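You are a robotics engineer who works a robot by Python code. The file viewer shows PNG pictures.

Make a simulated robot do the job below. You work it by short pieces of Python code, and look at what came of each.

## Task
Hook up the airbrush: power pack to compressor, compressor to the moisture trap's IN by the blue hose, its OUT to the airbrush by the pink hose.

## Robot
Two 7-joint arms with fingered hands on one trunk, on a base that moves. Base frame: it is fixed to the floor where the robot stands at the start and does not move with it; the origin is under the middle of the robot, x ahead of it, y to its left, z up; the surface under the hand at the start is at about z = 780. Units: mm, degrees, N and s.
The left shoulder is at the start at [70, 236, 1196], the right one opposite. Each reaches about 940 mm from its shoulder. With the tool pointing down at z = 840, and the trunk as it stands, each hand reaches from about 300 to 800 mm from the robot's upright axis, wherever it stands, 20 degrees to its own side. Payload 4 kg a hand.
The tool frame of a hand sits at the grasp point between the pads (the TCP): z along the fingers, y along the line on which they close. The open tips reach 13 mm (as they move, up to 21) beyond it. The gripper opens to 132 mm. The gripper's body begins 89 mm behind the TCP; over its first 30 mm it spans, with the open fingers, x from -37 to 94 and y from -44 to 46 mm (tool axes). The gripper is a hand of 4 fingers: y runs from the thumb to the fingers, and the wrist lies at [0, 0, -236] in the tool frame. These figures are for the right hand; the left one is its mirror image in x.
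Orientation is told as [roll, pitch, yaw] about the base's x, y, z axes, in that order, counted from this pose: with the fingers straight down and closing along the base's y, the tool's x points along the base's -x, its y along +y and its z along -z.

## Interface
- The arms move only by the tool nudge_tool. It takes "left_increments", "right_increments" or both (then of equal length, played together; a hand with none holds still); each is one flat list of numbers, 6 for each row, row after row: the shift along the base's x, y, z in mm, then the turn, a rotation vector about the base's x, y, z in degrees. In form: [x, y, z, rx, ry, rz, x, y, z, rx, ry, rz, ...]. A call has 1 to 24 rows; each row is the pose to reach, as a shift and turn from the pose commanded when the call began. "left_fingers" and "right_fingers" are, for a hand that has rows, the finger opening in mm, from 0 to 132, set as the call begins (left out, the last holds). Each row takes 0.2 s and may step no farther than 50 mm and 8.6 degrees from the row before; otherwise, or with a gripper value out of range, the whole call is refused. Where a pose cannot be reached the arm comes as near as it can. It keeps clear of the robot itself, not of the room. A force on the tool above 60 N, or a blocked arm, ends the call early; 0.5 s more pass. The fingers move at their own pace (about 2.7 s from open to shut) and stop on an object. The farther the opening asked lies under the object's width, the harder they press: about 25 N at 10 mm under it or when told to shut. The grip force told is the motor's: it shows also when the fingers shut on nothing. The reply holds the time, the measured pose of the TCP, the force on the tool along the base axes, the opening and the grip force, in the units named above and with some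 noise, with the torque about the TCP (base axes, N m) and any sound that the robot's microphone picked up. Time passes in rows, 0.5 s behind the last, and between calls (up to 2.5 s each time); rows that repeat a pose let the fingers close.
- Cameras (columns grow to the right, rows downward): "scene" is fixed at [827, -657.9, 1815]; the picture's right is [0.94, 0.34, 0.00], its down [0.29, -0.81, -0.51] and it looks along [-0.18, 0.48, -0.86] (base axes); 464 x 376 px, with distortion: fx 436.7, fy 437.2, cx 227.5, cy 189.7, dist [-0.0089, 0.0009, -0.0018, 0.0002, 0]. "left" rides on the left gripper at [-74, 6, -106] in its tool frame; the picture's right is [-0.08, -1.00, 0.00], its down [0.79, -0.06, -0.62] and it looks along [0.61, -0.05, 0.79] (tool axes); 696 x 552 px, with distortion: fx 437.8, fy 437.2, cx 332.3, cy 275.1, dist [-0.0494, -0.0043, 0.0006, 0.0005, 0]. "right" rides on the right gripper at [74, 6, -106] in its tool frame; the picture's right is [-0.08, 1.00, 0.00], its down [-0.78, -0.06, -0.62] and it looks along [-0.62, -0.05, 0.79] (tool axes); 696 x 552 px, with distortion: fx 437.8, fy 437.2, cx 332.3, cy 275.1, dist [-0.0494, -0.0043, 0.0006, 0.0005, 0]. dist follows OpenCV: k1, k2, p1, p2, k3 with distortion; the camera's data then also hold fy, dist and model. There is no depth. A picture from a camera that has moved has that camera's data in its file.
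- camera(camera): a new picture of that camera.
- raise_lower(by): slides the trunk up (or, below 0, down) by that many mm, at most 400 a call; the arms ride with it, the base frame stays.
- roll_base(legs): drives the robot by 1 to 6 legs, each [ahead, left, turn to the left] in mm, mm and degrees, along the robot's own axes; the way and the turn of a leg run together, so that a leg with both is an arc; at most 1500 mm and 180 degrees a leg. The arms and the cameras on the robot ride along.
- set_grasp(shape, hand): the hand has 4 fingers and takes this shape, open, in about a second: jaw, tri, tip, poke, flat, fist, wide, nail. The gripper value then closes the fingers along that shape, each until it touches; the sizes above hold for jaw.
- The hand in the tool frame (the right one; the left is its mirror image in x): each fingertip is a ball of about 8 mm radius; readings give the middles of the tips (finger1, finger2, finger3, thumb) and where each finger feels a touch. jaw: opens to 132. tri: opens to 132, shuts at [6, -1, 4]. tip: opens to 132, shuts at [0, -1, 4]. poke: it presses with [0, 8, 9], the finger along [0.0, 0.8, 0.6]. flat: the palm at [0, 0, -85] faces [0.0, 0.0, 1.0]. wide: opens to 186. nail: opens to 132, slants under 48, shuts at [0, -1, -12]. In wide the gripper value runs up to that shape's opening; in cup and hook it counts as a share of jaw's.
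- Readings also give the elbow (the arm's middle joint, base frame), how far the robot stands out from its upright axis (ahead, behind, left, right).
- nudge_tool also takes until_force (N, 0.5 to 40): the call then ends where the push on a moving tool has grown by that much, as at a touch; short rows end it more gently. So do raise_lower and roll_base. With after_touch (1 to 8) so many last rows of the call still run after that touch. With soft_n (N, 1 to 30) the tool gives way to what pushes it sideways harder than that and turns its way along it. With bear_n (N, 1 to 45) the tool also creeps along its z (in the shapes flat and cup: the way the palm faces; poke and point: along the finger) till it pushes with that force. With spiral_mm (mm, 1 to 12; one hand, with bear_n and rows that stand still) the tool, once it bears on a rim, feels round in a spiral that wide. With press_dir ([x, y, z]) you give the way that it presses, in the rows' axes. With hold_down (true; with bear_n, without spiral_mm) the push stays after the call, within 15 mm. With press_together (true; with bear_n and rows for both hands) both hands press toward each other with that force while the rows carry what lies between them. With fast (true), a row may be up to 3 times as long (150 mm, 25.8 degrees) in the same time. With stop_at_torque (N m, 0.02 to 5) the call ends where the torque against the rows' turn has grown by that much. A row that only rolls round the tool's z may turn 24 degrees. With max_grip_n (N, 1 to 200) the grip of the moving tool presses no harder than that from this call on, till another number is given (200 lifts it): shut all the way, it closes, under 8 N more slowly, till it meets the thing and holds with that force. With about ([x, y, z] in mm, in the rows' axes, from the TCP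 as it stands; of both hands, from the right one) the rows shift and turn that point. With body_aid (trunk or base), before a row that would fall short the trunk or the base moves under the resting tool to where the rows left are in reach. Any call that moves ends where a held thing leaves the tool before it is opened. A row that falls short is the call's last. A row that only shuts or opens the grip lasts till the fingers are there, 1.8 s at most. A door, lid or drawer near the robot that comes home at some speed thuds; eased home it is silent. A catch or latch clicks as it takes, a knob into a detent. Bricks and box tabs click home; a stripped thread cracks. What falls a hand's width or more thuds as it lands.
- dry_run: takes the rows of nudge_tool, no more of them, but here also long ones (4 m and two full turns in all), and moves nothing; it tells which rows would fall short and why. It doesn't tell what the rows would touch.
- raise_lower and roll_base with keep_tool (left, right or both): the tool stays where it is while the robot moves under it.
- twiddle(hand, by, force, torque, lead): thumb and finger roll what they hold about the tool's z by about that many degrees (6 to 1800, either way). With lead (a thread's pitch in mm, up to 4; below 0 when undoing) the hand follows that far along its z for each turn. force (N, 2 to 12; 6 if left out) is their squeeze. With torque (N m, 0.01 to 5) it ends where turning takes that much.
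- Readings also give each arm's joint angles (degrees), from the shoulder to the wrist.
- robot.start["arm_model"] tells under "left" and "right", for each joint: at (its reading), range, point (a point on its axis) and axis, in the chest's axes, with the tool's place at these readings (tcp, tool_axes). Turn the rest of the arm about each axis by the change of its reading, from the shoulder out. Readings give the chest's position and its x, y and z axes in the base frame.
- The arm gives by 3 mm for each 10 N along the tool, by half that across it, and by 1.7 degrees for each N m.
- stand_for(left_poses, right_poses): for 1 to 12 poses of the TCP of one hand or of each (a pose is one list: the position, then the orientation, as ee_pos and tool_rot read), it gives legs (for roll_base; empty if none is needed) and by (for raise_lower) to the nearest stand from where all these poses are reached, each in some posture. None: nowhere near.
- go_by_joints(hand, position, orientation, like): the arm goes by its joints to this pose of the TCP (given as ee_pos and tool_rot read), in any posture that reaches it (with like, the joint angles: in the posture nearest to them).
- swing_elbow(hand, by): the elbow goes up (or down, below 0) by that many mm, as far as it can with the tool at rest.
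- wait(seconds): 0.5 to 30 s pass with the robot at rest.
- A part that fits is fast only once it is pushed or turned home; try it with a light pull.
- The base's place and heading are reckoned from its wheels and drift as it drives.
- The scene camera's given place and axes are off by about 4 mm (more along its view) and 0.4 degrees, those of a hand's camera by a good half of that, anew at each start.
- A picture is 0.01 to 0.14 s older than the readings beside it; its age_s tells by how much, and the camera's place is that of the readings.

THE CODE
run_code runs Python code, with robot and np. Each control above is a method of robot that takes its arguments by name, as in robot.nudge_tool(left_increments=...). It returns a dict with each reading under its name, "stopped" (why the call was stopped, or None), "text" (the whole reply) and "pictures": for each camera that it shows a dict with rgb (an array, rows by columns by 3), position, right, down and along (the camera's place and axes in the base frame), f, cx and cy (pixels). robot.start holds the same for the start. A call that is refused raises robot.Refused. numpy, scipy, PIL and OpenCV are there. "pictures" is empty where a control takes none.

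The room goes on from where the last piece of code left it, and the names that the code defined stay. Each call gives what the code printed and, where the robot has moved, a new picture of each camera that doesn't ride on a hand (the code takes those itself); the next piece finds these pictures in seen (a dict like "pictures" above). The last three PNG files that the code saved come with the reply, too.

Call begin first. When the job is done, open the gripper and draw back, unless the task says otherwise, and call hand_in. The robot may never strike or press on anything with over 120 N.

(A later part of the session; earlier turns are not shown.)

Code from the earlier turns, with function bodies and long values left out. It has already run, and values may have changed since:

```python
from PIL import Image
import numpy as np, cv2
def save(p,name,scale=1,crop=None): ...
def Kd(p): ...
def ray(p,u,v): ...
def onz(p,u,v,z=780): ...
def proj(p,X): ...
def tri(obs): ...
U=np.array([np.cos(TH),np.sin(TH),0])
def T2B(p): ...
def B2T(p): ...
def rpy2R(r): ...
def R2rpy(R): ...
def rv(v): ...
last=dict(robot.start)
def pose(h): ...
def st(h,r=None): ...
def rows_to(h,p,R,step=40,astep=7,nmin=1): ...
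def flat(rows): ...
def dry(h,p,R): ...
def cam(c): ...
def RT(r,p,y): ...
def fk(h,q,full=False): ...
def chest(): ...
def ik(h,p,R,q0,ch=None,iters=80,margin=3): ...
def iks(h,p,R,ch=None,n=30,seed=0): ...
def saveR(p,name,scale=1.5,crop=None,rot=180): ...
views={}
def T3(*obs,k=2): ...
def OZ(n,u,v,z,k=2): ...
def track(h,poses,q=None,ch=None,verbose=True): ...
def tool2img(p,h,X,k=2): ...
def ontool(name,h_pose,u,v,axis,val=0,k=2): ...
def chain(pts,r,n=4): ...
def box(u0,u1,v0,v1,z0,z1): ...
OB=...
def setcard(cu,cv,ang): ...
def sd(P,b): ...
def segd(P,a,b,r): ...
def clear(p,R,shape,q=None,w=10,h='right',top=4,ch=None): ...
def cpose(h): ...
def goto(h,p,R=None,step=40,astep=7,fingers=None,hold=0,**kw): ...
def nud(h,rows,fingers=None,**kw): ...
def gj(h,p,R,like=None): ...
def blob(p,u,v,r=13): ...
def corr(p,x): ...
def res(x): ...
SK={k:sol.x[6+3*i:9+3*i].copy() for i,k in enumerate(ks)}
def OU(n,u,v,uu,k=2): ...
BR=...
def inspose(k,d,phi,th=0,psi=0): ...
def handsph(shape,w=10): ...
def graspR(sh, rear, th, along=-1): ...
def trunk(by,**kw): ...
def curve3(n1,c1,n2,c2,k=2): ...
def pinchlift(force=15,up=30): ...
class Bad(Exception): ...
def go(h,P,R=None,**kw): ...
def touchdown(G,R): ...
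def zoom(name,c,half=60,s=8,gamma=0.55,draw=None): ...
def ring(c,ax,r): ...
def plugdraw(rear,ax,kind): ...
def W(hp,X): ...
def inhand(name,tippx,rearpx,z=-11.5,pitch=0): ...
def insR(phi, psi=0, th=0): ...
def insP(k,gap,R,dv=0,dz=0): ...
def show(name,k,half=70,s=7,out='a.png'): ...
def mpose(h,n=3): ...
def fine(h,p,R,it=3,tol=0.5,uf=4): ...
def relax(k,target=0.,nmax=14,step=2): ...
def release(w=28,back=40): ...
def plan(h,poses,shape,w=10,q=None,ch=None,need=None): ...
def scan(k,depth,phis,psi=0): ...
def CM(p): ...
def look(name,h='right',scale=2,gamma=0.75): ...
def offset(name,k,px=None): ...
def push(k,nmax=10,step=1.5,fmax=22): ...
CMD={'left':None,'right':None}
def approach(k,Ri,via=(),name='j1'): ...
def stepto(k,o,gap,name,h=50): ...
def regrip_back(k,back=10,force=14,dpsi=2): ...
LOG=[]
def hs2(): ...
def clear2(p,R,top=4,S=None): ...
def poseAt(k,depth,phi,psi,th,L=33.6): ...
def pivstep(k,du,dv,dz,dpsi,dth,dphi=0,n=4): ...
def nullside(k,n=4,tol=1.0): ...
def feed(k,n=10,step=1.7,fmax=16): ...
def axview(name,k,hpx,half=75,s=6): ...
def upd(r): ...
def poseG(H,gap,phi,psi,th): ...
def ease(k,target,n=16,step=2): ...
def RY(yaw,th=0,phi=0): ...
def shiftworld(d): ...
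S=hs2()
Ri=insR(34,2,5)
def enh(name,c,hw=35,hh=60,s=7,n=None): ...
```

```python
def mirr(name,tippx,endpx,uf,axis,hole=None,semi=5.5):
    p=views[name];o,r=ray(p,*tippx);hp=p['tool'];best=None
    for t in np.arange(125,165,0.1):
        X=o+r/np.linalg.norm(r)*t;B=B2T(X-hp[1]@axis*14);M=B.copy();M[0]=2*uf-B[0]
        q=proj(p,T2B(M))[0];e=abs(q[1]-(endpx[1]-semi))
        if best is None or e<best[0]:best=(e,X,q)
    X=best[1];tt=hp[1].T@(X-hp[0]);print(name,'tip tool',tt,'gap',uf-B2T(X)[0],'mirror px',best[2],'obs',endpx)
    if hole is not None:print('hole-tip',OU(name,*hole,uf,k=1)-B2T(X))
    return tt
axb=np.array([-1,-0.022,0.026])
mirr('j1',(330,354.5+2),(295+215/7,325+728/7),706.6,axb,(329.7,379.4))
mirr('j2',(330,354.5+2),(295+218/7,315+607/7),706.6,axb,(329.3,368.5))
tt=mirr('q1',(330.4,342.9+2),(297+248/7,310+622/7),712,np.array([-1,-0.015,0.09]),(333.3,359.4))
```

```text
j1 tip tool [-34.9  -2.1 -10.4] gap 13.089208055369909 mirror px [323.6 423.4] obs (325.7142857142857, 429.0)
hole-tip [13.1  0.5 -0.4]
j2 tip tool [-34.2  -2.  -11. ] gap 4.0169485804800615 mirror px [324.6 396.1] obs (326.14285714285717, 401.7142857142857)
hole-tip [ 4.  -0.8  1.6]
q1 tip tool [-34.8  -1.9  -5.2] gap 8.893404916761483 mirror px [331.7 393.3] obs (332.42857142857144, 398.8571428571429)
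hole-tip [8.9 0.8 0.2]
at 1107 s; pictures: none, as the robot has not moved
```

```python
TIP=np.array([-34.0,-1.9,-5.1]);AX=np.array([-1,-0.015,0.04]);AX/=np.linalg.norm(AX)
o=offset('q1','OUT',px=(333.3,359.4))
o=stepto('OUT',o,4.5,'q2');st('right')
Image.fromarray(enh('q2',(332,365))).save('e.png')
```

```text
hole px [333.3 359.4] H-SK [0.  0.2 1.2] hole-tip [9.6 0.7 0.4] axis [-0.5  4.1]
hole px [331.8 352.7] H-SK [ 0.   1.5 -1.2] hole-tip [ 5.9  0.4 -0.1] axis [-0.5  4. ]
origin 280 293 tip T [-5.9  1.  -1.2]
right T [ 672.3 -571.   828. ] rpy [33.9 -6.5 16.3] F_T [-0.1  0.7  0.2] w 4.1 g 24.9 elb [ 501.  -806.  1335.5] q [  58.7   55.1 -120.4   82.3  -11.1   16.8   26.7] stop None
q2 origin 297 305
at 1108 s; pictures: scene, a.png, e.png
```

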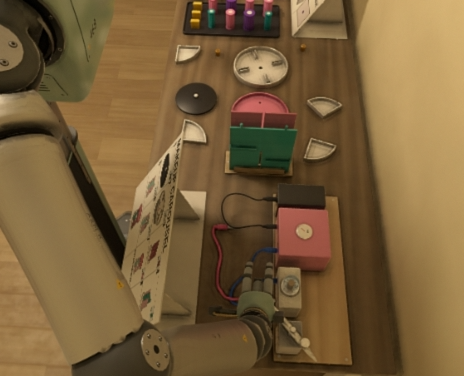

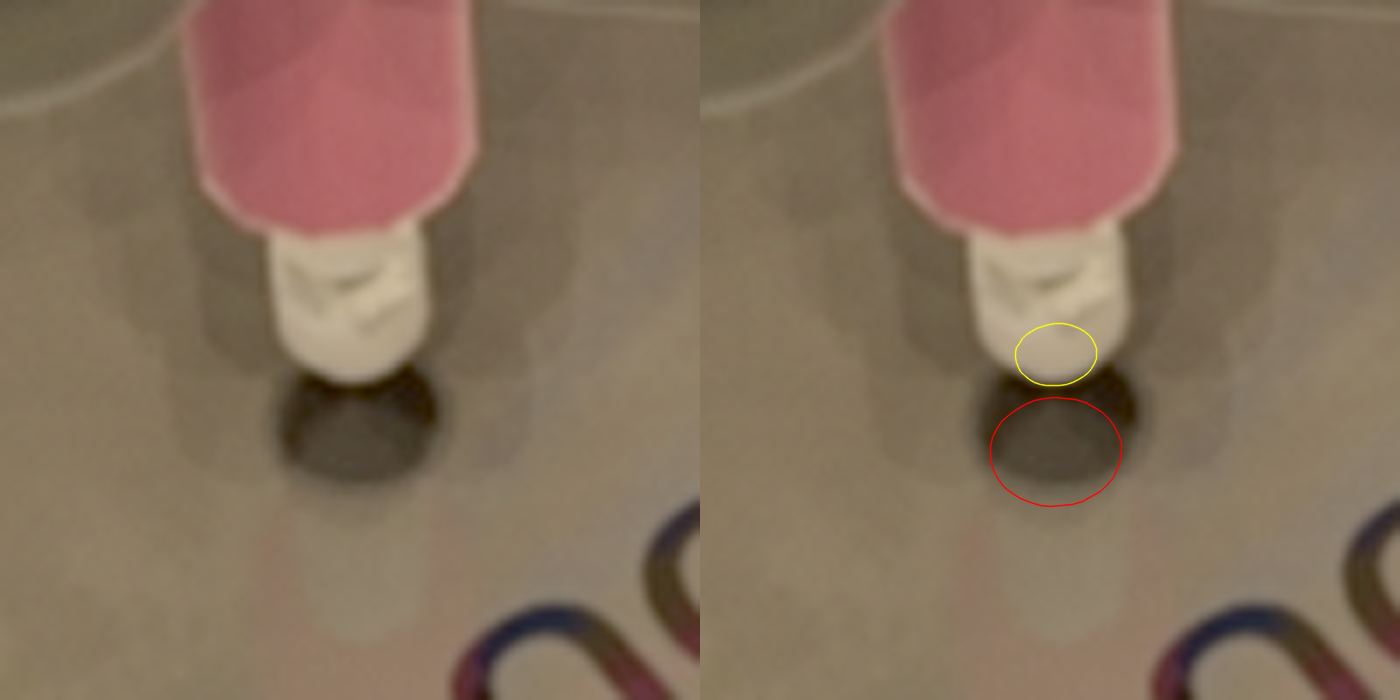

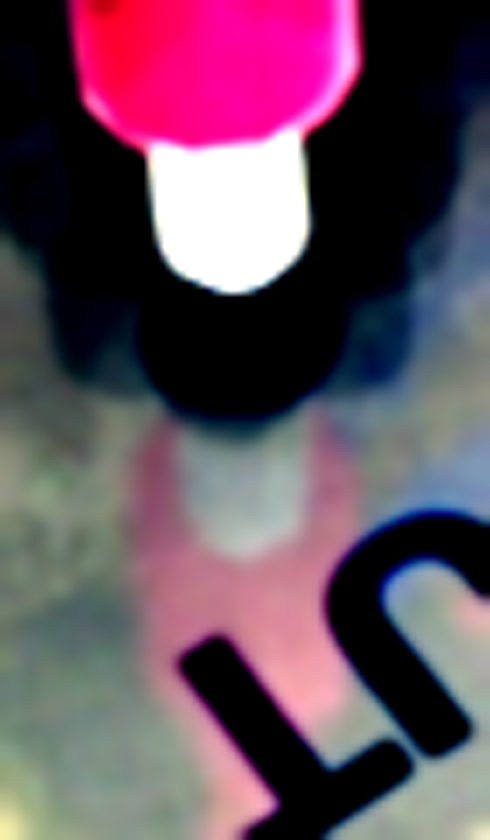

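```python
tt=mirr('q2',(330.4,342.9+2),(297+245/7,305+558/7),712,AX,(280+358/7,293+423/7))
hp=views['q2']['tool'];H=T2B(OU('q2',280+358/7,293+423/7,712,k=1));e=B2T(H-W(hp,tt));print(e)
d=T2B([1,e[1],e[2]]);nud('right',[list(d/2)+[0,0,0],list(d)+[0,0,0],list(d)+[0,0,0]])
r=nud('right',[list(U*i)+[0,0,0] for i in np.arange(1,11,1.)],until_force=3.5);st('right');print(last['right_touch'],last['right_fingertips'],B2T(last['right_ft_torque'])*100)
look('q3',scale=1.5);show('q3','OUT',50,7);print(clear2(*pose('right')))
```

```text
q2 tip tool [-35.4  -2.   -4.6] gap 4.4286861299783595 mirror px [331.1 379.2] obs (332.0, 384.7142857142857)
hole-tip [ 4.4 -0.1  0.4]
[ 4.4 -0.1  0.4]
right T [ 681.8 -571.6  826.9] rpy [33.9 -6.6 16.3] F_T [-0.3 -0.4  0. ] w 3.8 g 25.7 elb [ 506.6 -804.2 1331.1] q [  58.9   54.4 -119.9   81.   -11.7   17.5   26.9] stop stopped in row 10 (right hand): the force on the tool changed by as much as was asked; the commanded pose now lies on the row's line, as far along as the tool got
[None, [-0.2, 3.8, -6.7], None, [-0.4, -7.9, -6.8]] [[22.6, 78.9, 3.0], [0.5, 9.0, -11.9], [-22.7, 78.3, 4.4], [0.4, -12.9, -13.7]] [-0.2 -4.1 -2. ]
origin 280 293 tip T [2.3 0.6 0.9]
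[(3.9, 'body', 'br0'), (8.2, 'f-23', 'br2'), (8.3, 'f-23', 'trap'), (9.9, 'f-23', 'br0')]
at 1112 s; pictures: scene, q3.png, a.png
```

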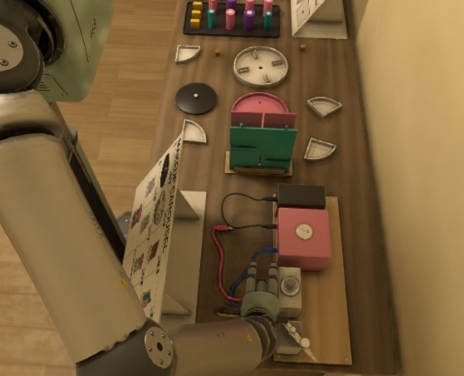

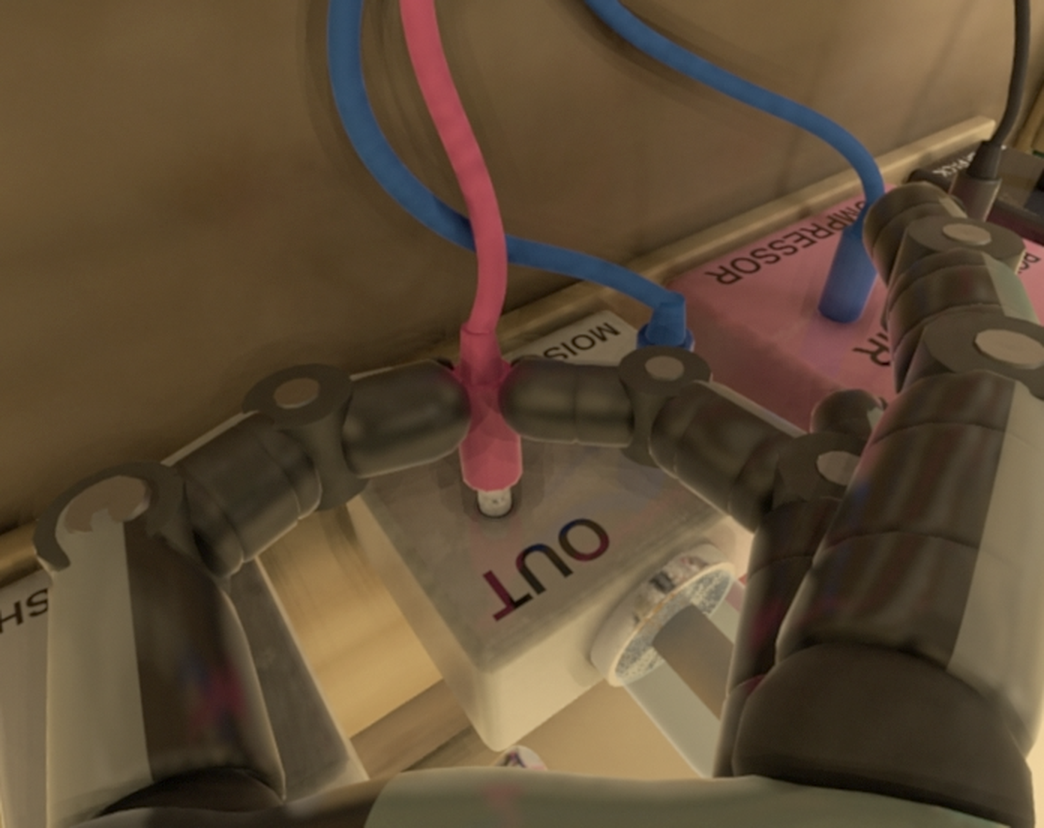

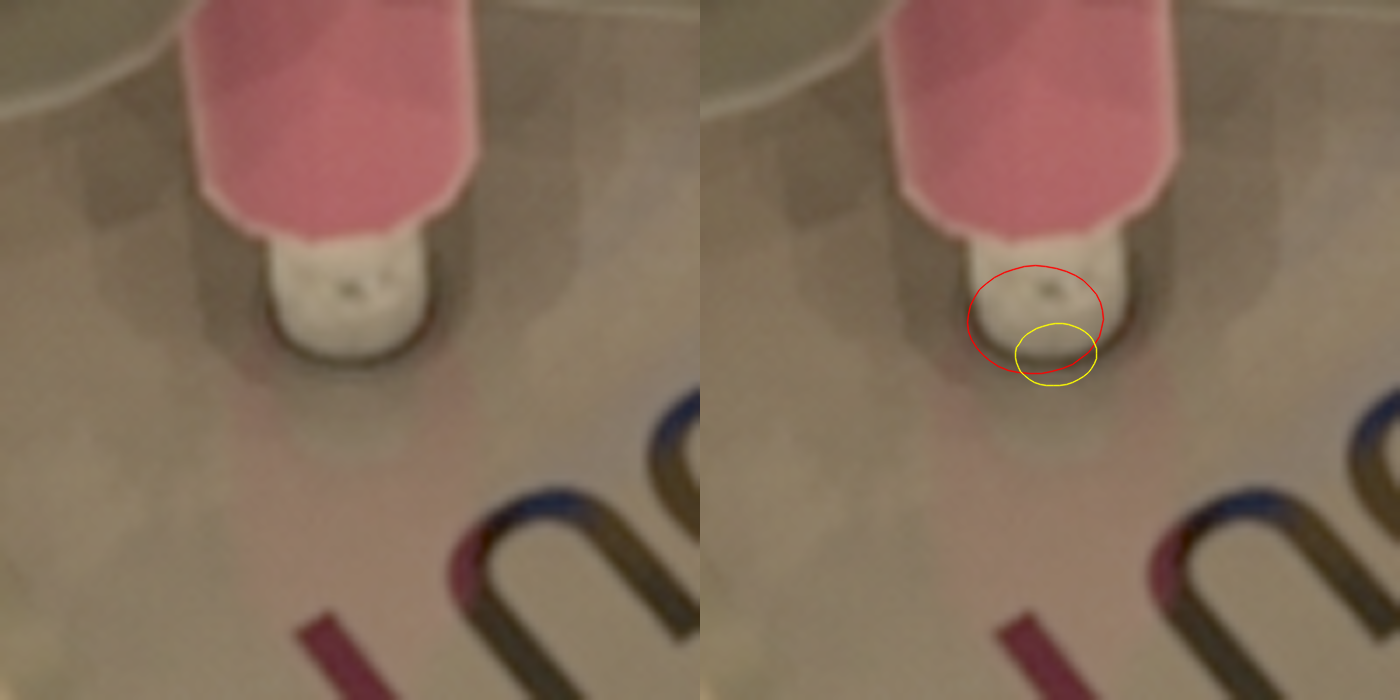

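```python
PINP=np.array([0,-1.8,-6.5])
up=B2T(-pose('right')[1][:,2])
for i in range(2):pivstep('OUT',1.7,up[1]*0.9,up[2]*0.9,0,1,n=3)
feed('OUT',4,1.6,7.5)
look('q4',scale=1.5);show('q4','OUT',50,7)
```

```text
pin [ 2.7  0.3 -2.4] F [-2.1 -0.2 -2.4] Tq [0.04, -0.02, 0.01] w 3.9 f3 [-22.7, 78.3, 4.4] x [-1.6  7.1] [(4.9, 'body', 'br0'), (8.6, 'f-23', 'br2'), (8.7, 'f-23', 'trap')]
pin [ 3.7 -0.2 -2.2] F [-4.1  0.7 -2.3] Tq [0.03, 0.1, -0.03] w 3.9 f3 [-22.7, 78.3, 4.4] x [-2.   7.8] [(5.5, 'body', 'br0'), (8.1, 'f-23', 'br2'), (8.3, 'f-23', 'trap')]
pin [ 5.2 -0.3 -2.8] F [-5.7  0.5 -0.8] Tq [0.01, -0.0, -0.03] w 4.1 f3 [-22.7, 78.3, 4.4] x [-2.   7.9] [(4.4, 'body', 'br0'), (6.7, 'f-23', 'br2'), (7.1, 'f-23', 'trap')]
pin [ 5.3  0.7 -0.8] F [-6.6  0.2 -0.5] Tq [0.03, 0.02, -0.01] w 4.2 f3 [-22.7, 78.3, 4.4] x [-2.   7.9] [(5.6, 'body', 'br0'), (7.2, 'f-23', 'br2'), (8.9, 'f-23', 'trap')]
pin [ 6.9  0.1 -0.3] F [-8.3  0.4  0.3] Tq [0.02, -0.01, -0.02] w 4.2 f3 [-22.7, 78.3, 4.4] x [-2.   7.8] [(5.2, 'body', 'br0'), (5.5, 'f-23', 'br2'), (8.4, 'f-23', 'trap')]
origin 280 293 tip T [6.3 0.3 1.4]
at 1118 s; pictures: scene, q4.png, a.png
```

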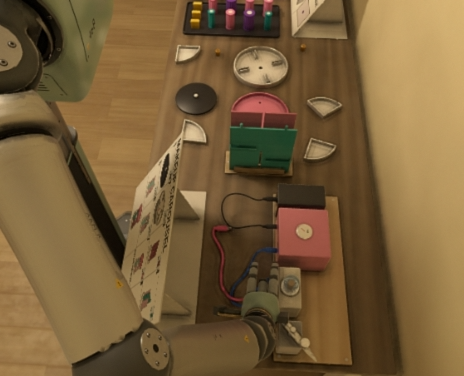

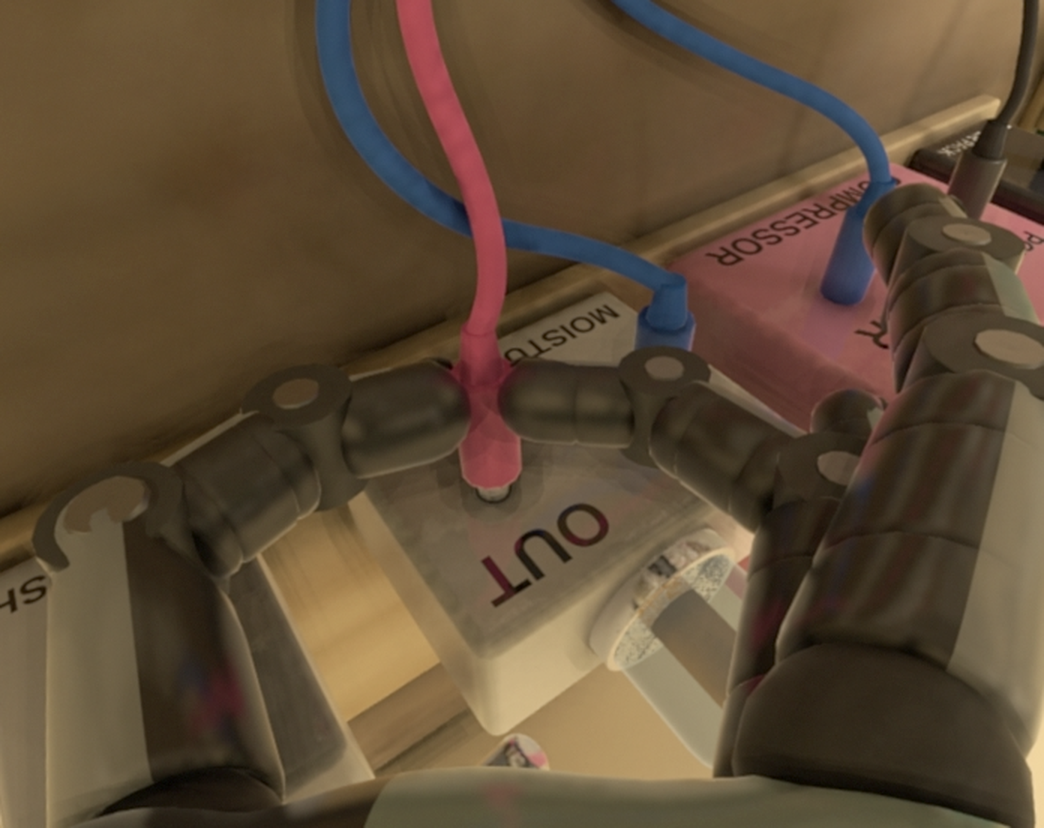

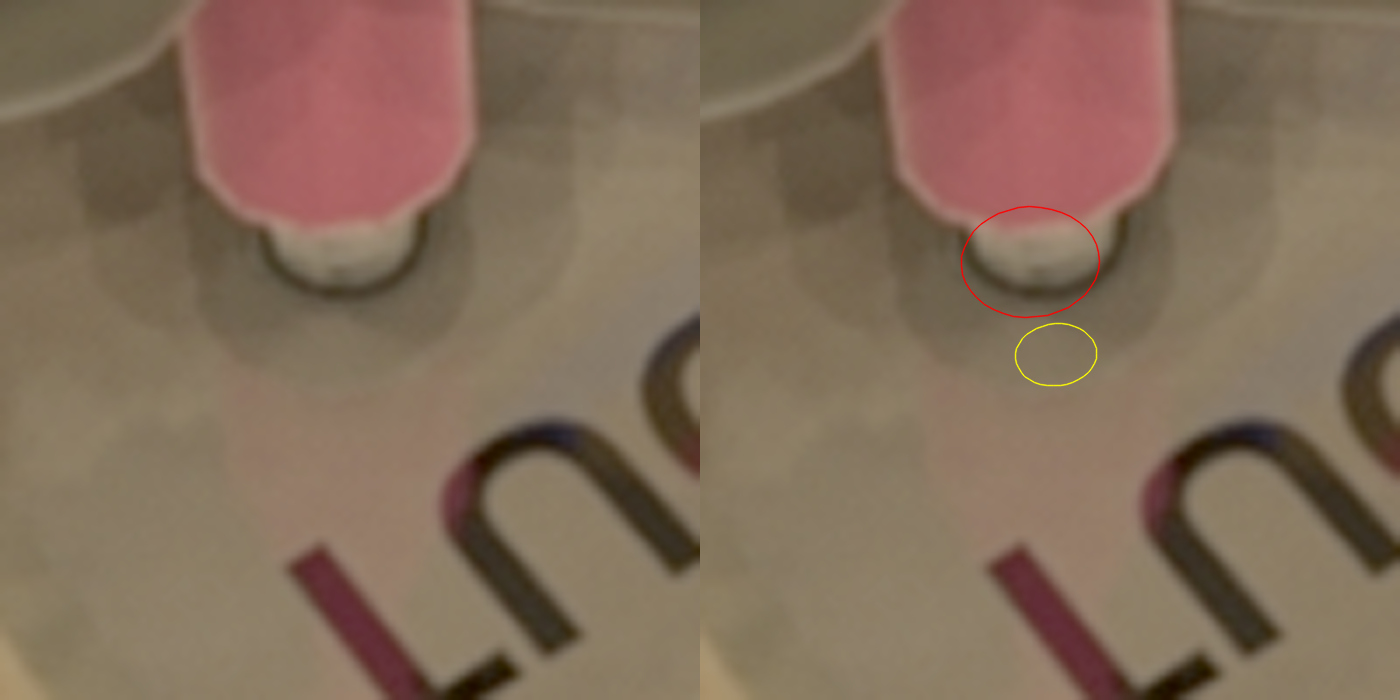

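```python
ease('OUT',-2.2,6,1.8)
nud('right',[[0]*6]*4,20);upd(robot.wait(seconds=0.5));CMD['right']=None
look('q5',scale=0)
H=T2B(OU('q4',280+343/7,293+243/7,712,k=1));print(B2T(H)-SK['OUT'])
H=T2B(SK['OUT']+[0,0.7,0.3])
PINP=np.array([0,-1.0,-10.5])
for phi,ps_,th in((34,4,10),(36,4,12),(37,5,14)):
    print(phi,ps_,th,clear2(*poseG(H,37,phi,ps_,th),S=S,top=3),clear2(*poseG(H,30,phi,ps_,th),S=S,top=3))
p,R=poseG(H,37.5,36,4,12)
r=goto('right',p,R,step=2,astep=1.2,until_force=3,hold=2);st('right')
look('q6',scale=1.5);GAP=6.5;axview('q6','OUT',proj(views['q6'],H)[0])
```

```text
pin [ 6.8  0.3 -0.2] F [-5.7 -0.4 -0.1] Tq [0.03, 0.03, -0.01] w 4.2 f3 [-22.7, 78.3, 4.4] x [-2.   7.9] [(5.2, 'body', 'br0'), (5.8, 'f-23', 'br2'), (8.7, 'f-23', 'trap')]
pin [6.8 0.1 0. ] F [-3.4  0.  -1.1] Tq [0.02, 0.04, -0.03] w 4.2 f3 [-22.7, 78.3, 4.4] x [-2.   7.9] [(5.5, 'body', 'br0'), (5.8, 'f-23', 'br2'), (8.8, 'f-23', 'trap')]
pin [ 6.8  0.2 -0.2] F [ 1.  -0.7  1.6] Tq [-0.04, 0.05, 0.02] w 4.3 f3 [-22.7, 78.3, 4.4] x [-2.1  8.1] [(5.6, 'body', 'br0'), (6.0, 'f-23', 'br2'), (8.7, 'f-23', 'trap')]
[-0.   1.1 -0.3]
34 4 10 [(9.3, 'body', 'br0'), (12.7, 'f0', 'br6'), (13.3, 'f-23', 'br0')] [(5.3, 'body', 'br0'), (9.7, 'f-23', 'trap'), (10.5, 'f-23', 'br2')]
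36 4 12 [(11.6, 'body', 'br0'), (12.4, 'f-23', 'br0'), (13.9, 'f0', 'br6')] [(7.1, 'body', 'br0'), (9.6, 'f-23', 'br0'), (11.4, 'f-23', 'br2')]
37 5 14 [(13.1, 'f-23', 'br0'), (14.0, 'body', 'br0'), (14.5, 'f0', 'br6')] [(9.2, 'body', 'br0'), (9.6, 'f-23', 'br0'), (13.4, 'f-23', 'br2')]
right T [ 676.6 -569.9  827.6] rpy [ 36.7 -12.2  13.3] F_T [0.8 0.1 0.5] w 21.6 g 0.1 elb [ 482.2 -814.7 1325.5] q [  54.    57.4 -117.9   83.3   -3.1   15.4   24.5] stop None
H-SK [0.  0.7 0.3] origin [250.  242.6]
at 1128 s; pictures: scene, q6.png, a.png
```

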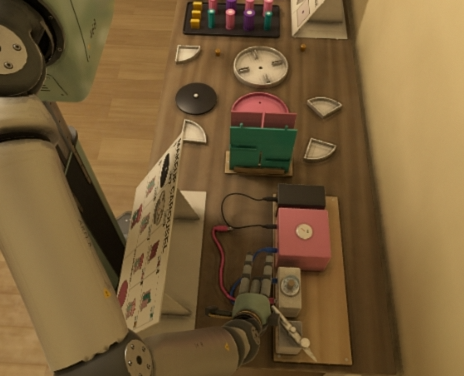

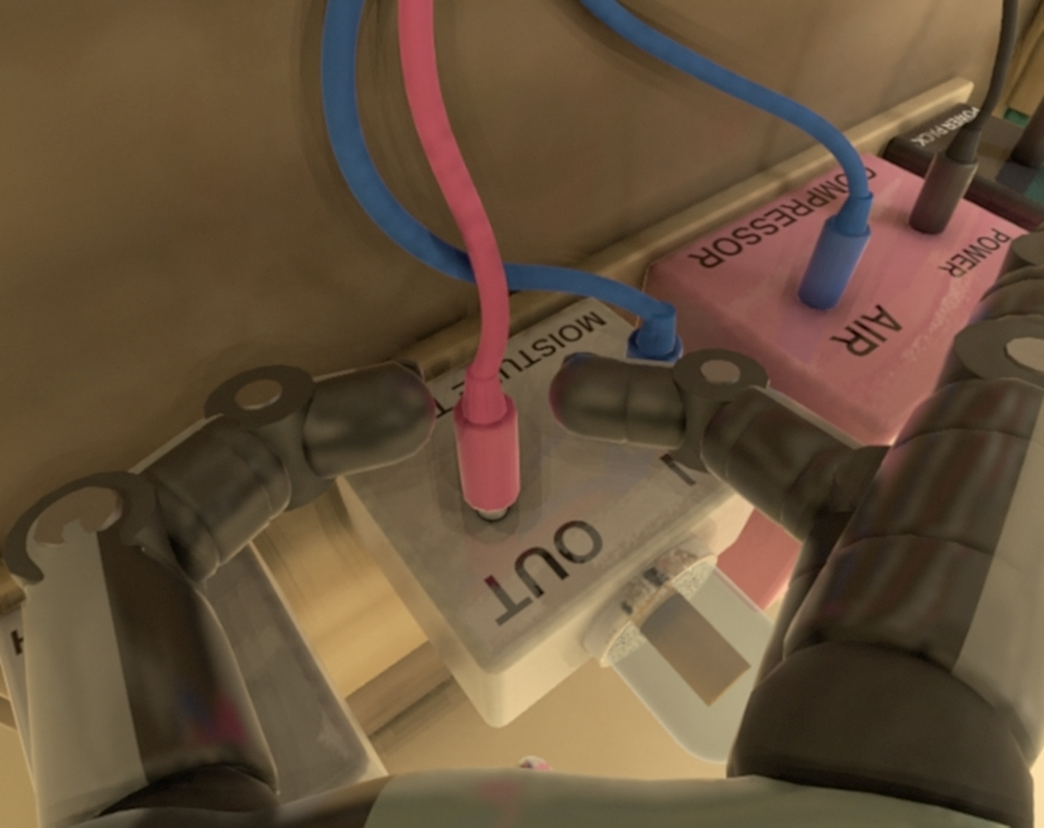

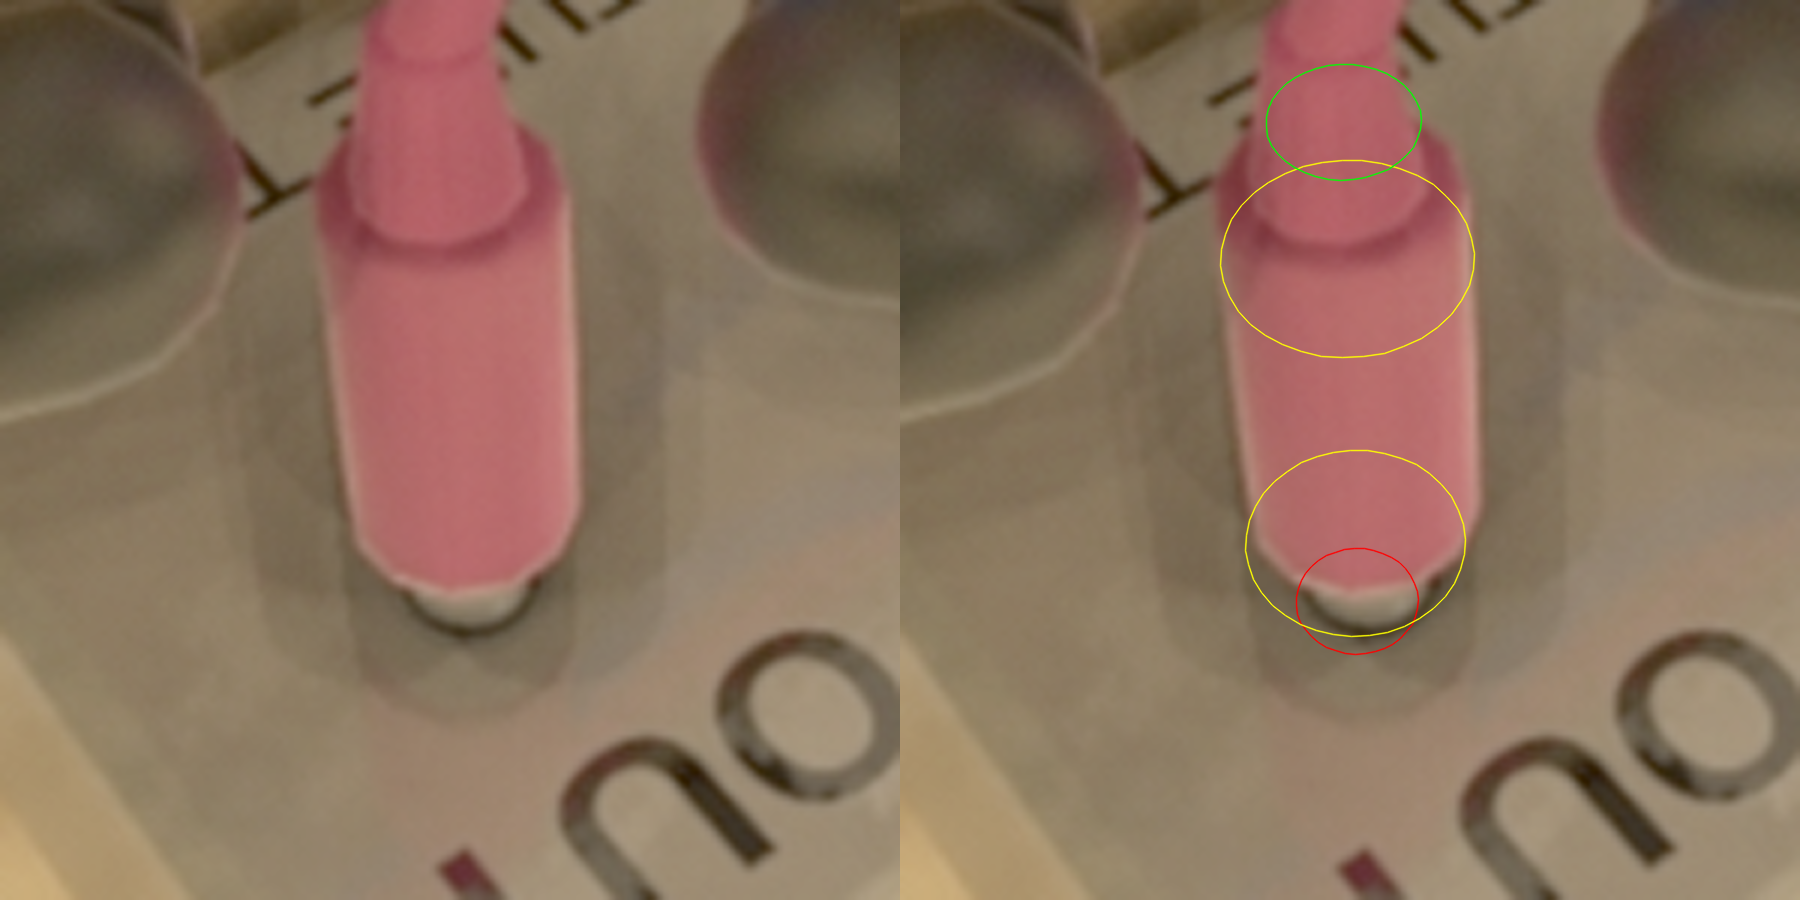

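```python
hp=views['q6']['tool'];H6=OU('q6',250+470/6,242+580/6,712,k=1);print('hole',H6-SK['OUT'])
for g in (32,33,34):
    rr=OU('q6',250+443/6,242+190/6,712-g,k=1);print(g,'rear-hole',rr-H6,'tool',hp[1].T@(T2B(rr)-hp[0]))
rr=OU('q6',250+443/6,242+190/6,712-33,k=1);ax=(H6-rr)/np.linalg.norm(H6-rr)
e=hp[1].T@(T2B(rr-ax*5.3)-hp[0])-np.array([0,-1,-10.]);print(e)
dd=hp[1]@e
nud('right',[list(dd/2)+[0,0,0]]+[list(dd)+[0,0,0]]*3)
nud('right',[[0]*6]*5,0,max_grip_n=12);upd(robot.wait(seconds=1));st('right');print(last['right_fingertips'],last.get('right_touch'),B2T(last['right_mean force']))
look('q7',scale=1.5);GAP=6.5;axview('q7','OUT',proj(views['q7'],H)[0])
```

```text
hole [-0.   2.2 -0.1]
32 rear-hole [-32.    1.1  -3.2] tool [-4.3 -1.6 -4.3]
33 rear-hole [-33.    0.6  -2.6] tool [-3.6 -1.5 -5.4]
34 rear-hole [-34.    0.1  -1.9] tool [-2.8 -1.4 -6.4]
[ 1.7 -0.3  3.9]
right T [ 674.9 -567.7  825.4] rpy [ 36.8 -12.1  13.3] F_T [-0.4  0.2 -0.1] w 4.3 g 7.1 elb [ 483.4 -810.6 1325.2] q [  53.4   56.8 -117.8   82.8   -2.8   15.3   24.6] stop None
[[23.1, 78.0, 3.6], [-0.5, 8.1, -12.3], [-23.7, 84.6, 1.5], [0.1, -13.0, -13.4]] [None, [0.1, 2.1, -12.4], None, [-1.7, -6.1, -12.1]] [-0.5 -0.1  0.1]
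H-SK [0.  0.7 0.3] origin [255.8 251.5]
at 1132 s; pictures: scene, q7.png, a.png
```

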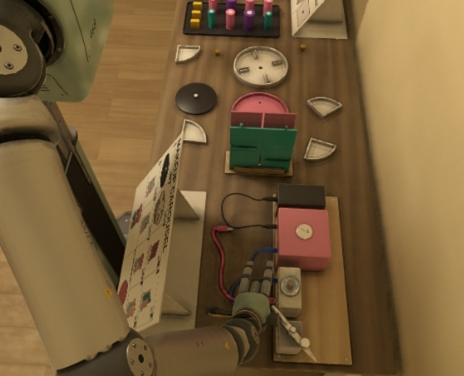

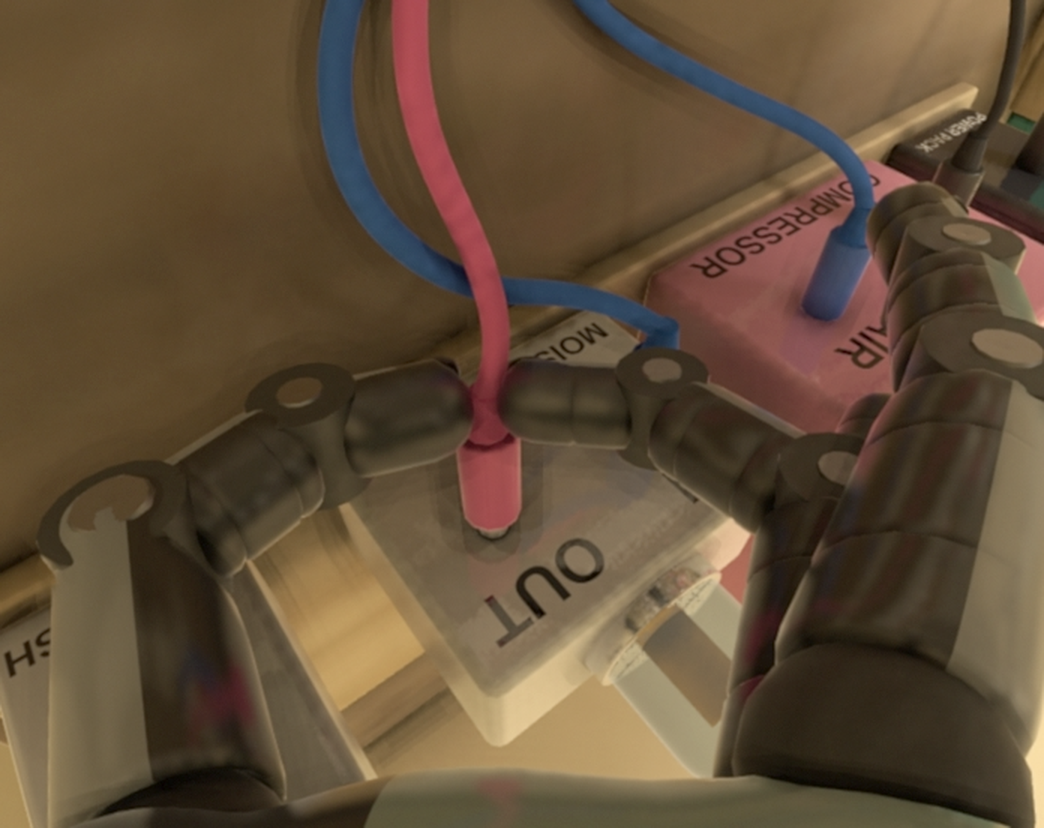

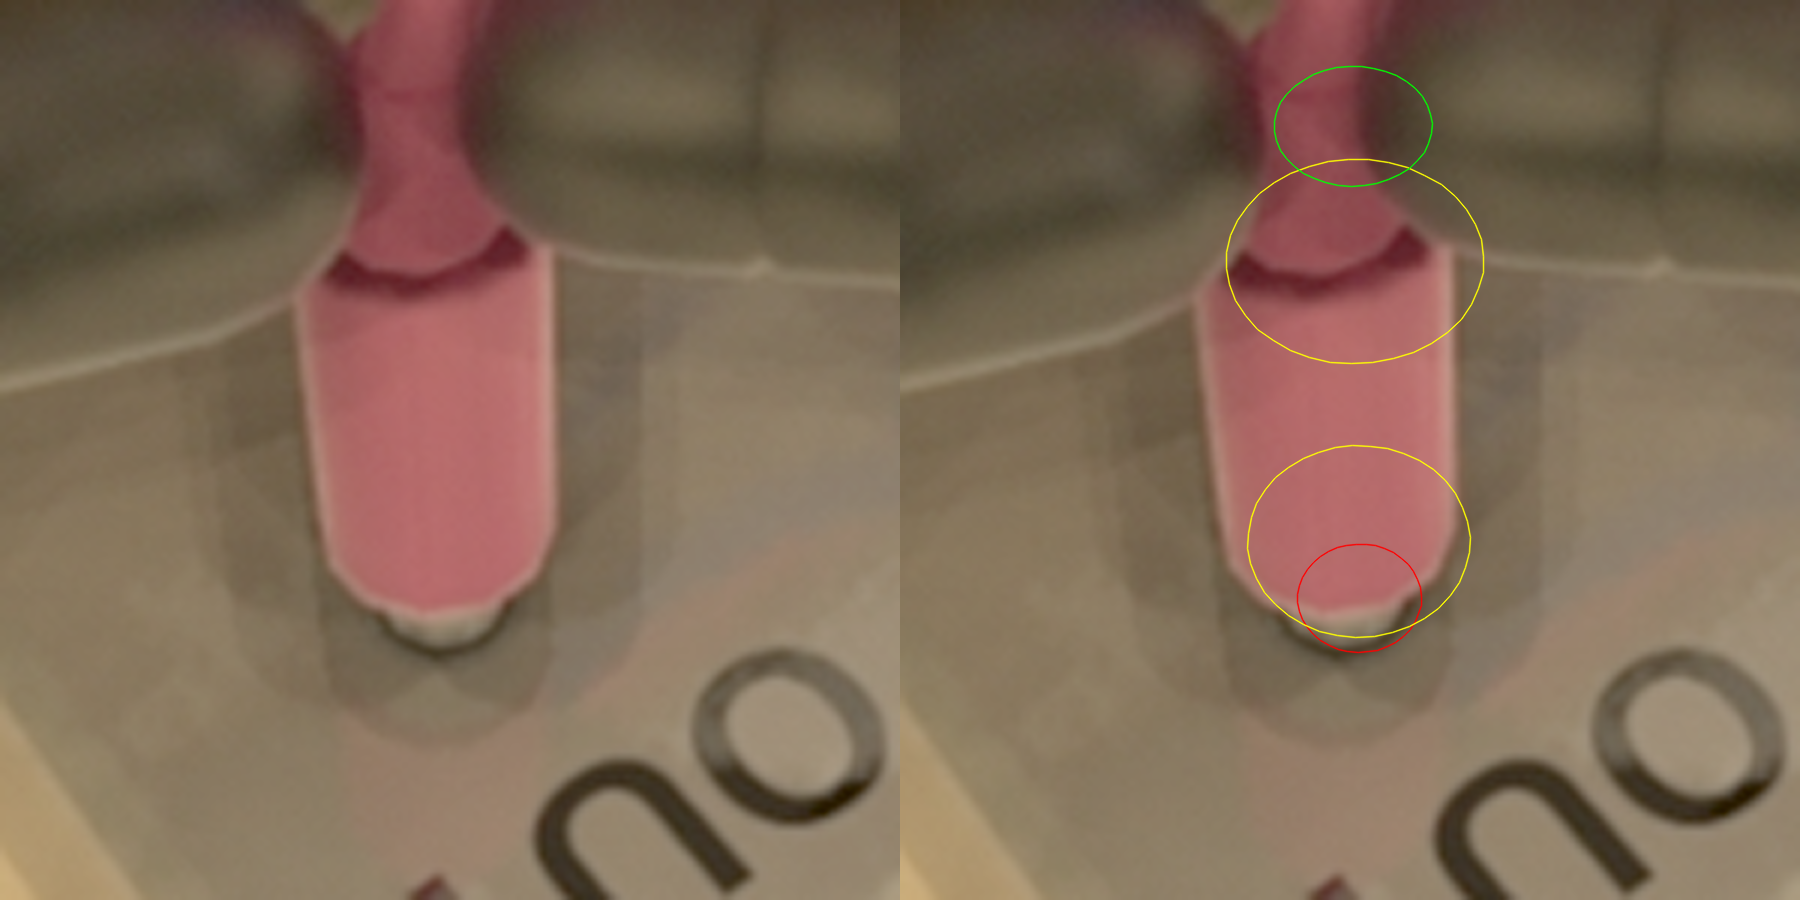

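```python
nud('right',[[0]*6]*4,0,max_grip_n=17);st('right')
dd=B2T(pose('right')[1]@np.array([0,0.5,-1.7]));pivstep('OUT',1.5,dd[1],dd[2],0,0,n=3)
n0=len(LOG)
for i in range(16):
    feed('OUT',1,1.7,19)
    if len(LOG)>n0 or B2T(last['right_mean force'])[0]<-19:break
look('q8',scale=1.5)
GAP=0;axview('q8','OUT',proj(views['q8'],H)[0])
```

```text
right T [ 674.9 -567.7  825.4] rpy [ 36.8 -12.1  13.3] F_T [-0.9  0.1  0.1] w 4.0 g 9.2 elb [ 483.4 -810.6 1325.2] q [  53.4   56.8 -117.8   82.8   -2.8   15.3   24.6] stop None
pin [-3.8  2.5 -1. ] F [-3.  -0.8 -0.9] Tq [0.02, 0.02, -0.08] w 2.9 f3 [-23.7, 84.6, 1.5] x [-4.  11.9] [(10.5, 'body', 'br0'), (11.7, 'f0', 'br6'), (13.0, 'f-23', 'br0')]
pin [-3.7  1.6 -1.5] F [-4.5 -0.7 -1.1] Tq [0.03, 0.0, -0.06] w 2.4 f3 [-23.7, 84.6, 1.5] x [-4.1 11.8] [(10.6, 'body', 'br0'), (11.9, 'f0', 'br6'), (12.1, 'f-23', 'br0')]
pin [-3.4  1.7 -2. ] F [-7.2 -0.7  0.1] Tq [0.02, -0.03, -0.1] w 2.4 f3 [-23.7, 84.6, 1.5] x [-4.1 11.8] [(10.0, 'body', 'br0'), (11.5, 'f0', 'br6'), (11.7, 'f-23', 'br0')]
pin [-3.4  2.4 -1.5] F [-8.4 -0.8  0.1] Tq [0.01, -0.04, -0.09] w 2.4 f3 [-23.7, 84.6, 1.5] x [-4.1 11.7] [(9.9, 'body', 'br0'), (11.4, 'f0', 'br6'), (12.3, 'f-23', 'br0')]
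pin [-3.2  2.1 -1.8] F [-10.3  -0.6   0.7] Tq [0.02, -0.04, -0.14] w 2.4 f3 [-23.7, 84.6, 1.5] x [-3.9 11.8] [(9.7, 'body', 'br0'), (11.4, 'f0', 'br6'), (11.9, 'f-23', 'br0')]
pin [-2.6  0.9 -2.6] F [-11.7  -0.3   0.3] Tq [0.02, -0.09, -0.14] w 2.4 f3 [-23.7, 84.6, 1.5] x [-3.9 11.7] [(9.5, 'body', 'br0'), (10.2, 'f-23', 'br0'), (11.7, 'f0', 'br6')]
pin [-1.5  1.4 -4.1] F [-13.8  -0.8   0.3] Tq [0.0, -0.09, -0.14] w 2.4 f3 [-23.7, 84.6, 1.5] x [-4.1 11.6] [(7.7, 'body', 'br0'), (9.2, 'f-23', 'br0'), (10.2, 'f0', 'br6')]
pin [-1.1  1.2 -4.3] F [-16.7  -0.7   0.8] Tq [0.06, -0.12, -0.17] w 2.9 f3 [-23.7, 84.6, 1.5] x [-4.1 11.6] [(7.5, 'body', 'br0'), (8.9, 'f-23', 'br0'), (10.1, 'f0', 'br6')]
pin [-0.6  0.  -3.4] F [-18.3  -0.4   0.5] Tq [0.04, -0.18, -0.2] w 2.9 f3 [-23.7, 84.6, 1.5] x [-4.  11.5] [(8.1, 'body', 'br0'), (8.2, 'f-23', 'br0'), (10.9, 'f-23', 'trap')]
pin [-0.1 -0.1 -3.5] F [-20.6  -0.4   1.1] Tq [-0.01, -0.17, -0.19] w 3.0 f3 [-23.7, 84.6, 1.5] x [-4.  11.4] [(7.7, 'body', 'br0'), (7.8, 'f-23', 'br0'), (10.3, 'f-23', 'trap')]
H-SK [0.  0.7 0.3] origin [263.1 250.7]
at 1144 s; pictures: scene, q8.png, a.png
```

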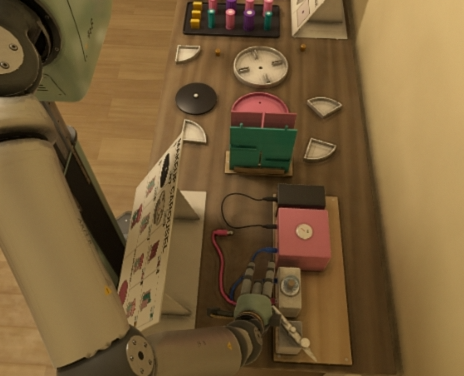

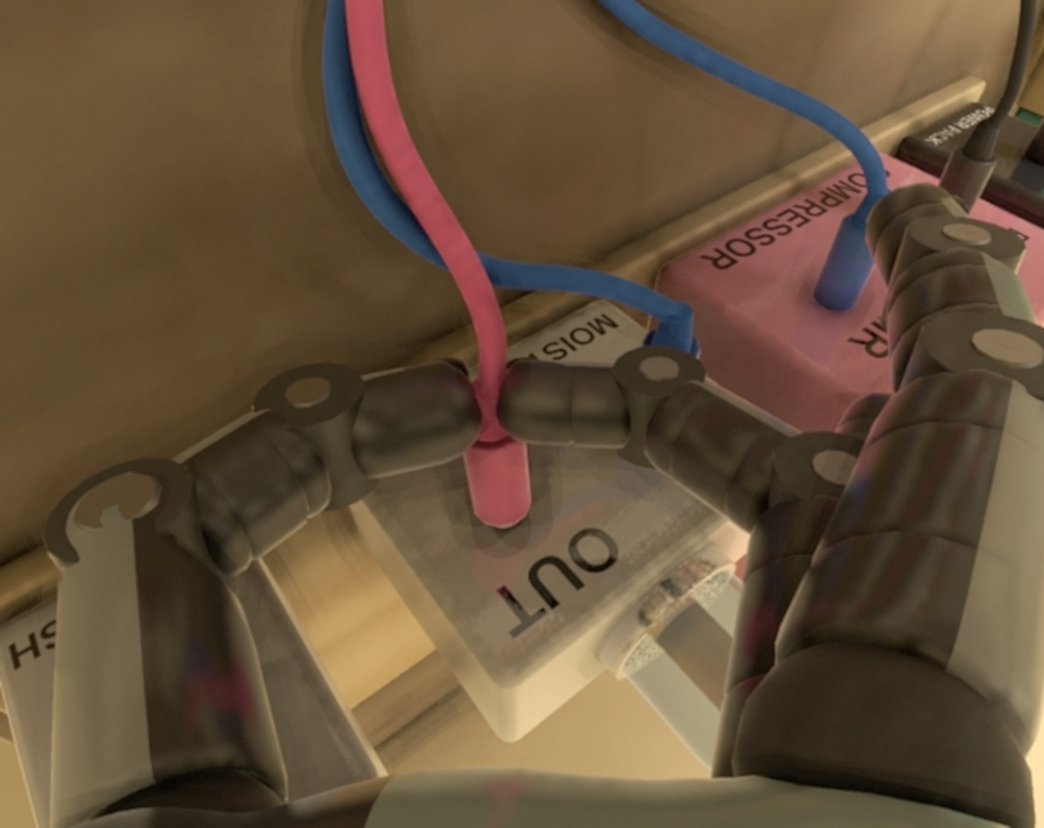

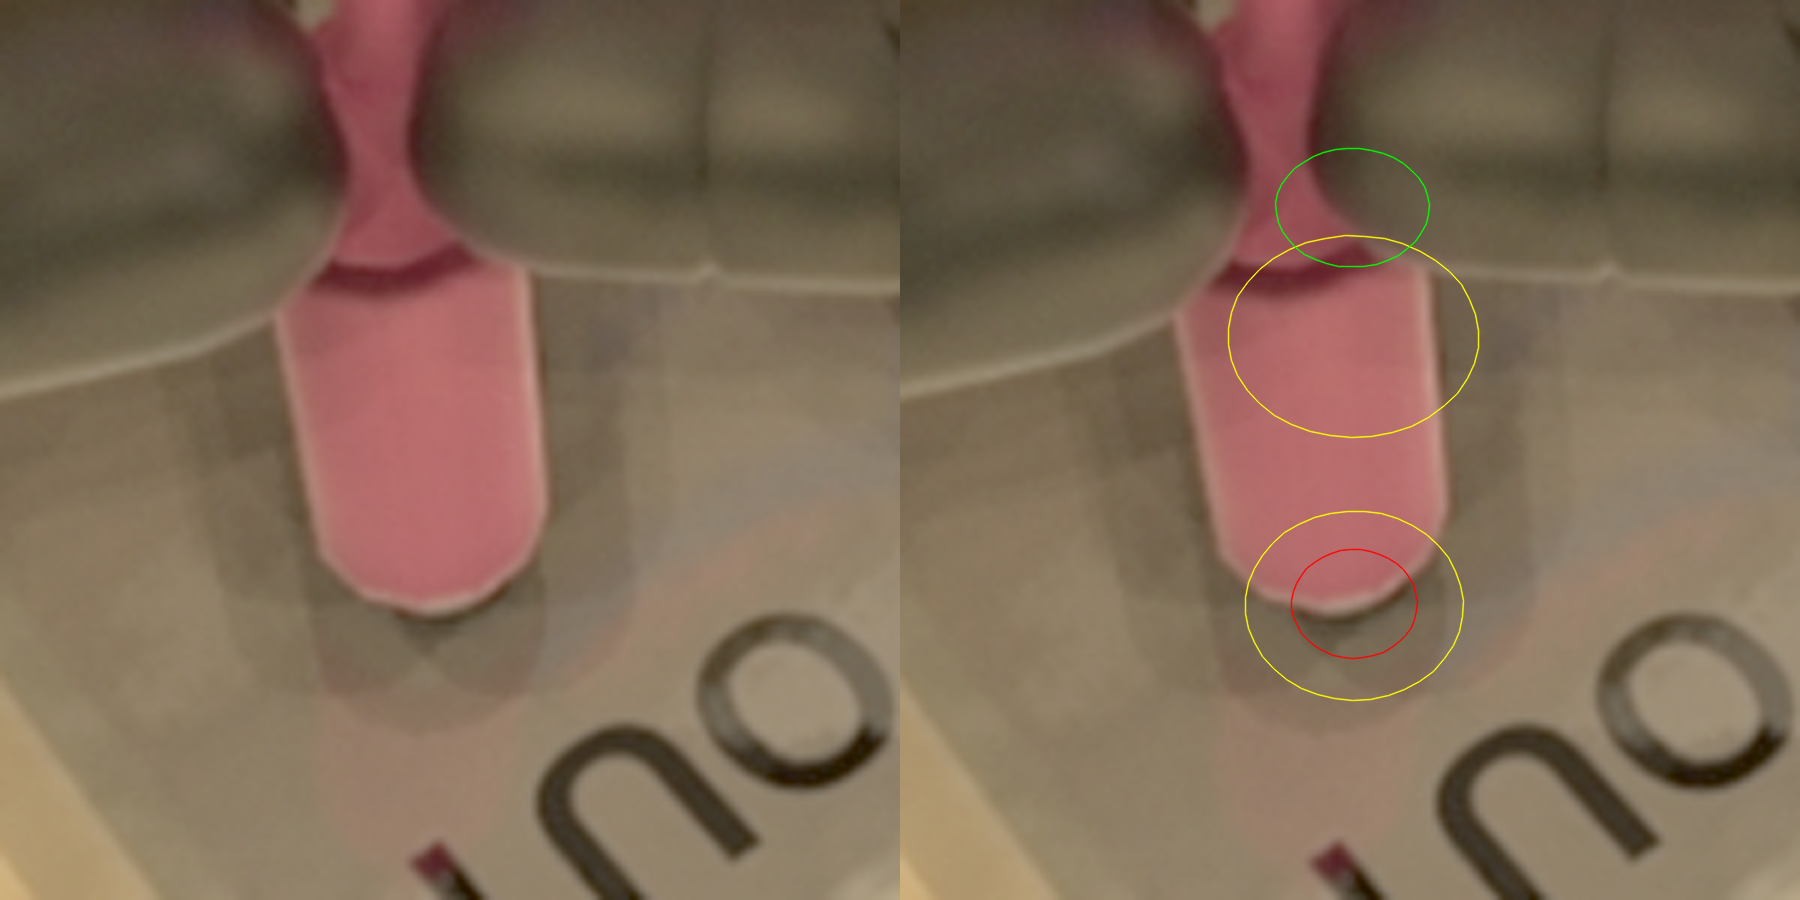

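```python
def skew(name,hpx,rpx,gap,k):
    Hh=OU(name,*hpx,SK[k][0],k=1);rr=OU(name,*rpx,SK[k][0]-gap-26,k=1);print('hole-SK',Hh-SK[k],'rear-hole',rr-Hh);return rr-Hh
e=skew('q8',(263+432/6,250+562/6),(263+400/6,250+205/6),5,'OUT')
for i in range(6):
    pivstep('OUT',-2,-e[1]*1.15/6,-e[2]*1.15/6,0,0,n=3)
look('q9',scale=0)
GAP=5;axview('q9','OUT',proj(views['q9'],H)[0])
```

```text
hole-SK [ 0.   1.3 -2.4] rear-hole [-31.   -0.2  -2. ]
pin [-1.7 -0.5 -2.4] F [-16.9  -0.6   0.7] Tq [0.01, -0.09, -0.15] w 3.0 f3 [-23.7, 84.6, 1.5] x [-4.1 11.5] [(9.0, 'f-23', 'br0'), (9.6, 'body', 'br0'), (12.2, 'f-23', 'trap')]
pin [-1.8 -0.3 -2.2] F [-14.3  -1.    0.7] Tq [-0.02, -0.09, -0.17] w 3.0 f3 [-23.7, 84.6, 1.5] x [-4.1 11.7] [(9.4, 'f-23', 'br0'), (9.8, 'body', 'br0'), (12.5, 'f-23', 'trap')]
pin [-1.  -0.8 -1.7] F [-11.7  -0.1  -0.2] Tq [-0.04, -0.09, -0.12] w 2.6 f3 [-23.7, 84.6, 1.5] x [-4.1 11.7] [(9.1, 'f-23', 'br0'), (9.8, 'body', 'br0'), (12.3, 'f-23', 'trap')]
pin [-0.6 -1.2 -0.5] F [-8.6 -0.6 -1.3] Tq [0.02, -0.03, -0.08] w 2.6 f3 [-23.7, 84.6, 1.5] x [-4.1 11.8] [(9.5, 'f-23', 'br0'), (10.5, 'body', 'br0'), (12.9, 'f-23', 'trap')]
pin [ 0.3 -0.3 -1. ] F [-6.6 -0.9 -1.7] Tq [0.02, 0.04, -0.09] w 2.3 f3 [-23.7, 84.6, 1.5] x [-4.1 11.9] [(9.1, 'body', 'br0'), (9.4, 'f-23', 'br0'), (12.1, 'f-23', 'trap')]
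pin [-1.7  0.5 -0.2] F [-4.2 -0.7 -2.1] Tq [0.01, -0.01, -0.06] w 2.2 f3 [-23.7, 84.6, 1.5] x [-4.1 11.9] [(10.4, 'body', 'br0'), (11.3, 'f-23', 'br0'), (13.5, 'f0', 'br6')]
H-SK [0.  0.7 0.3] origin [255.5 239.4]
at 1150 s; pictures: scene, a.png
```

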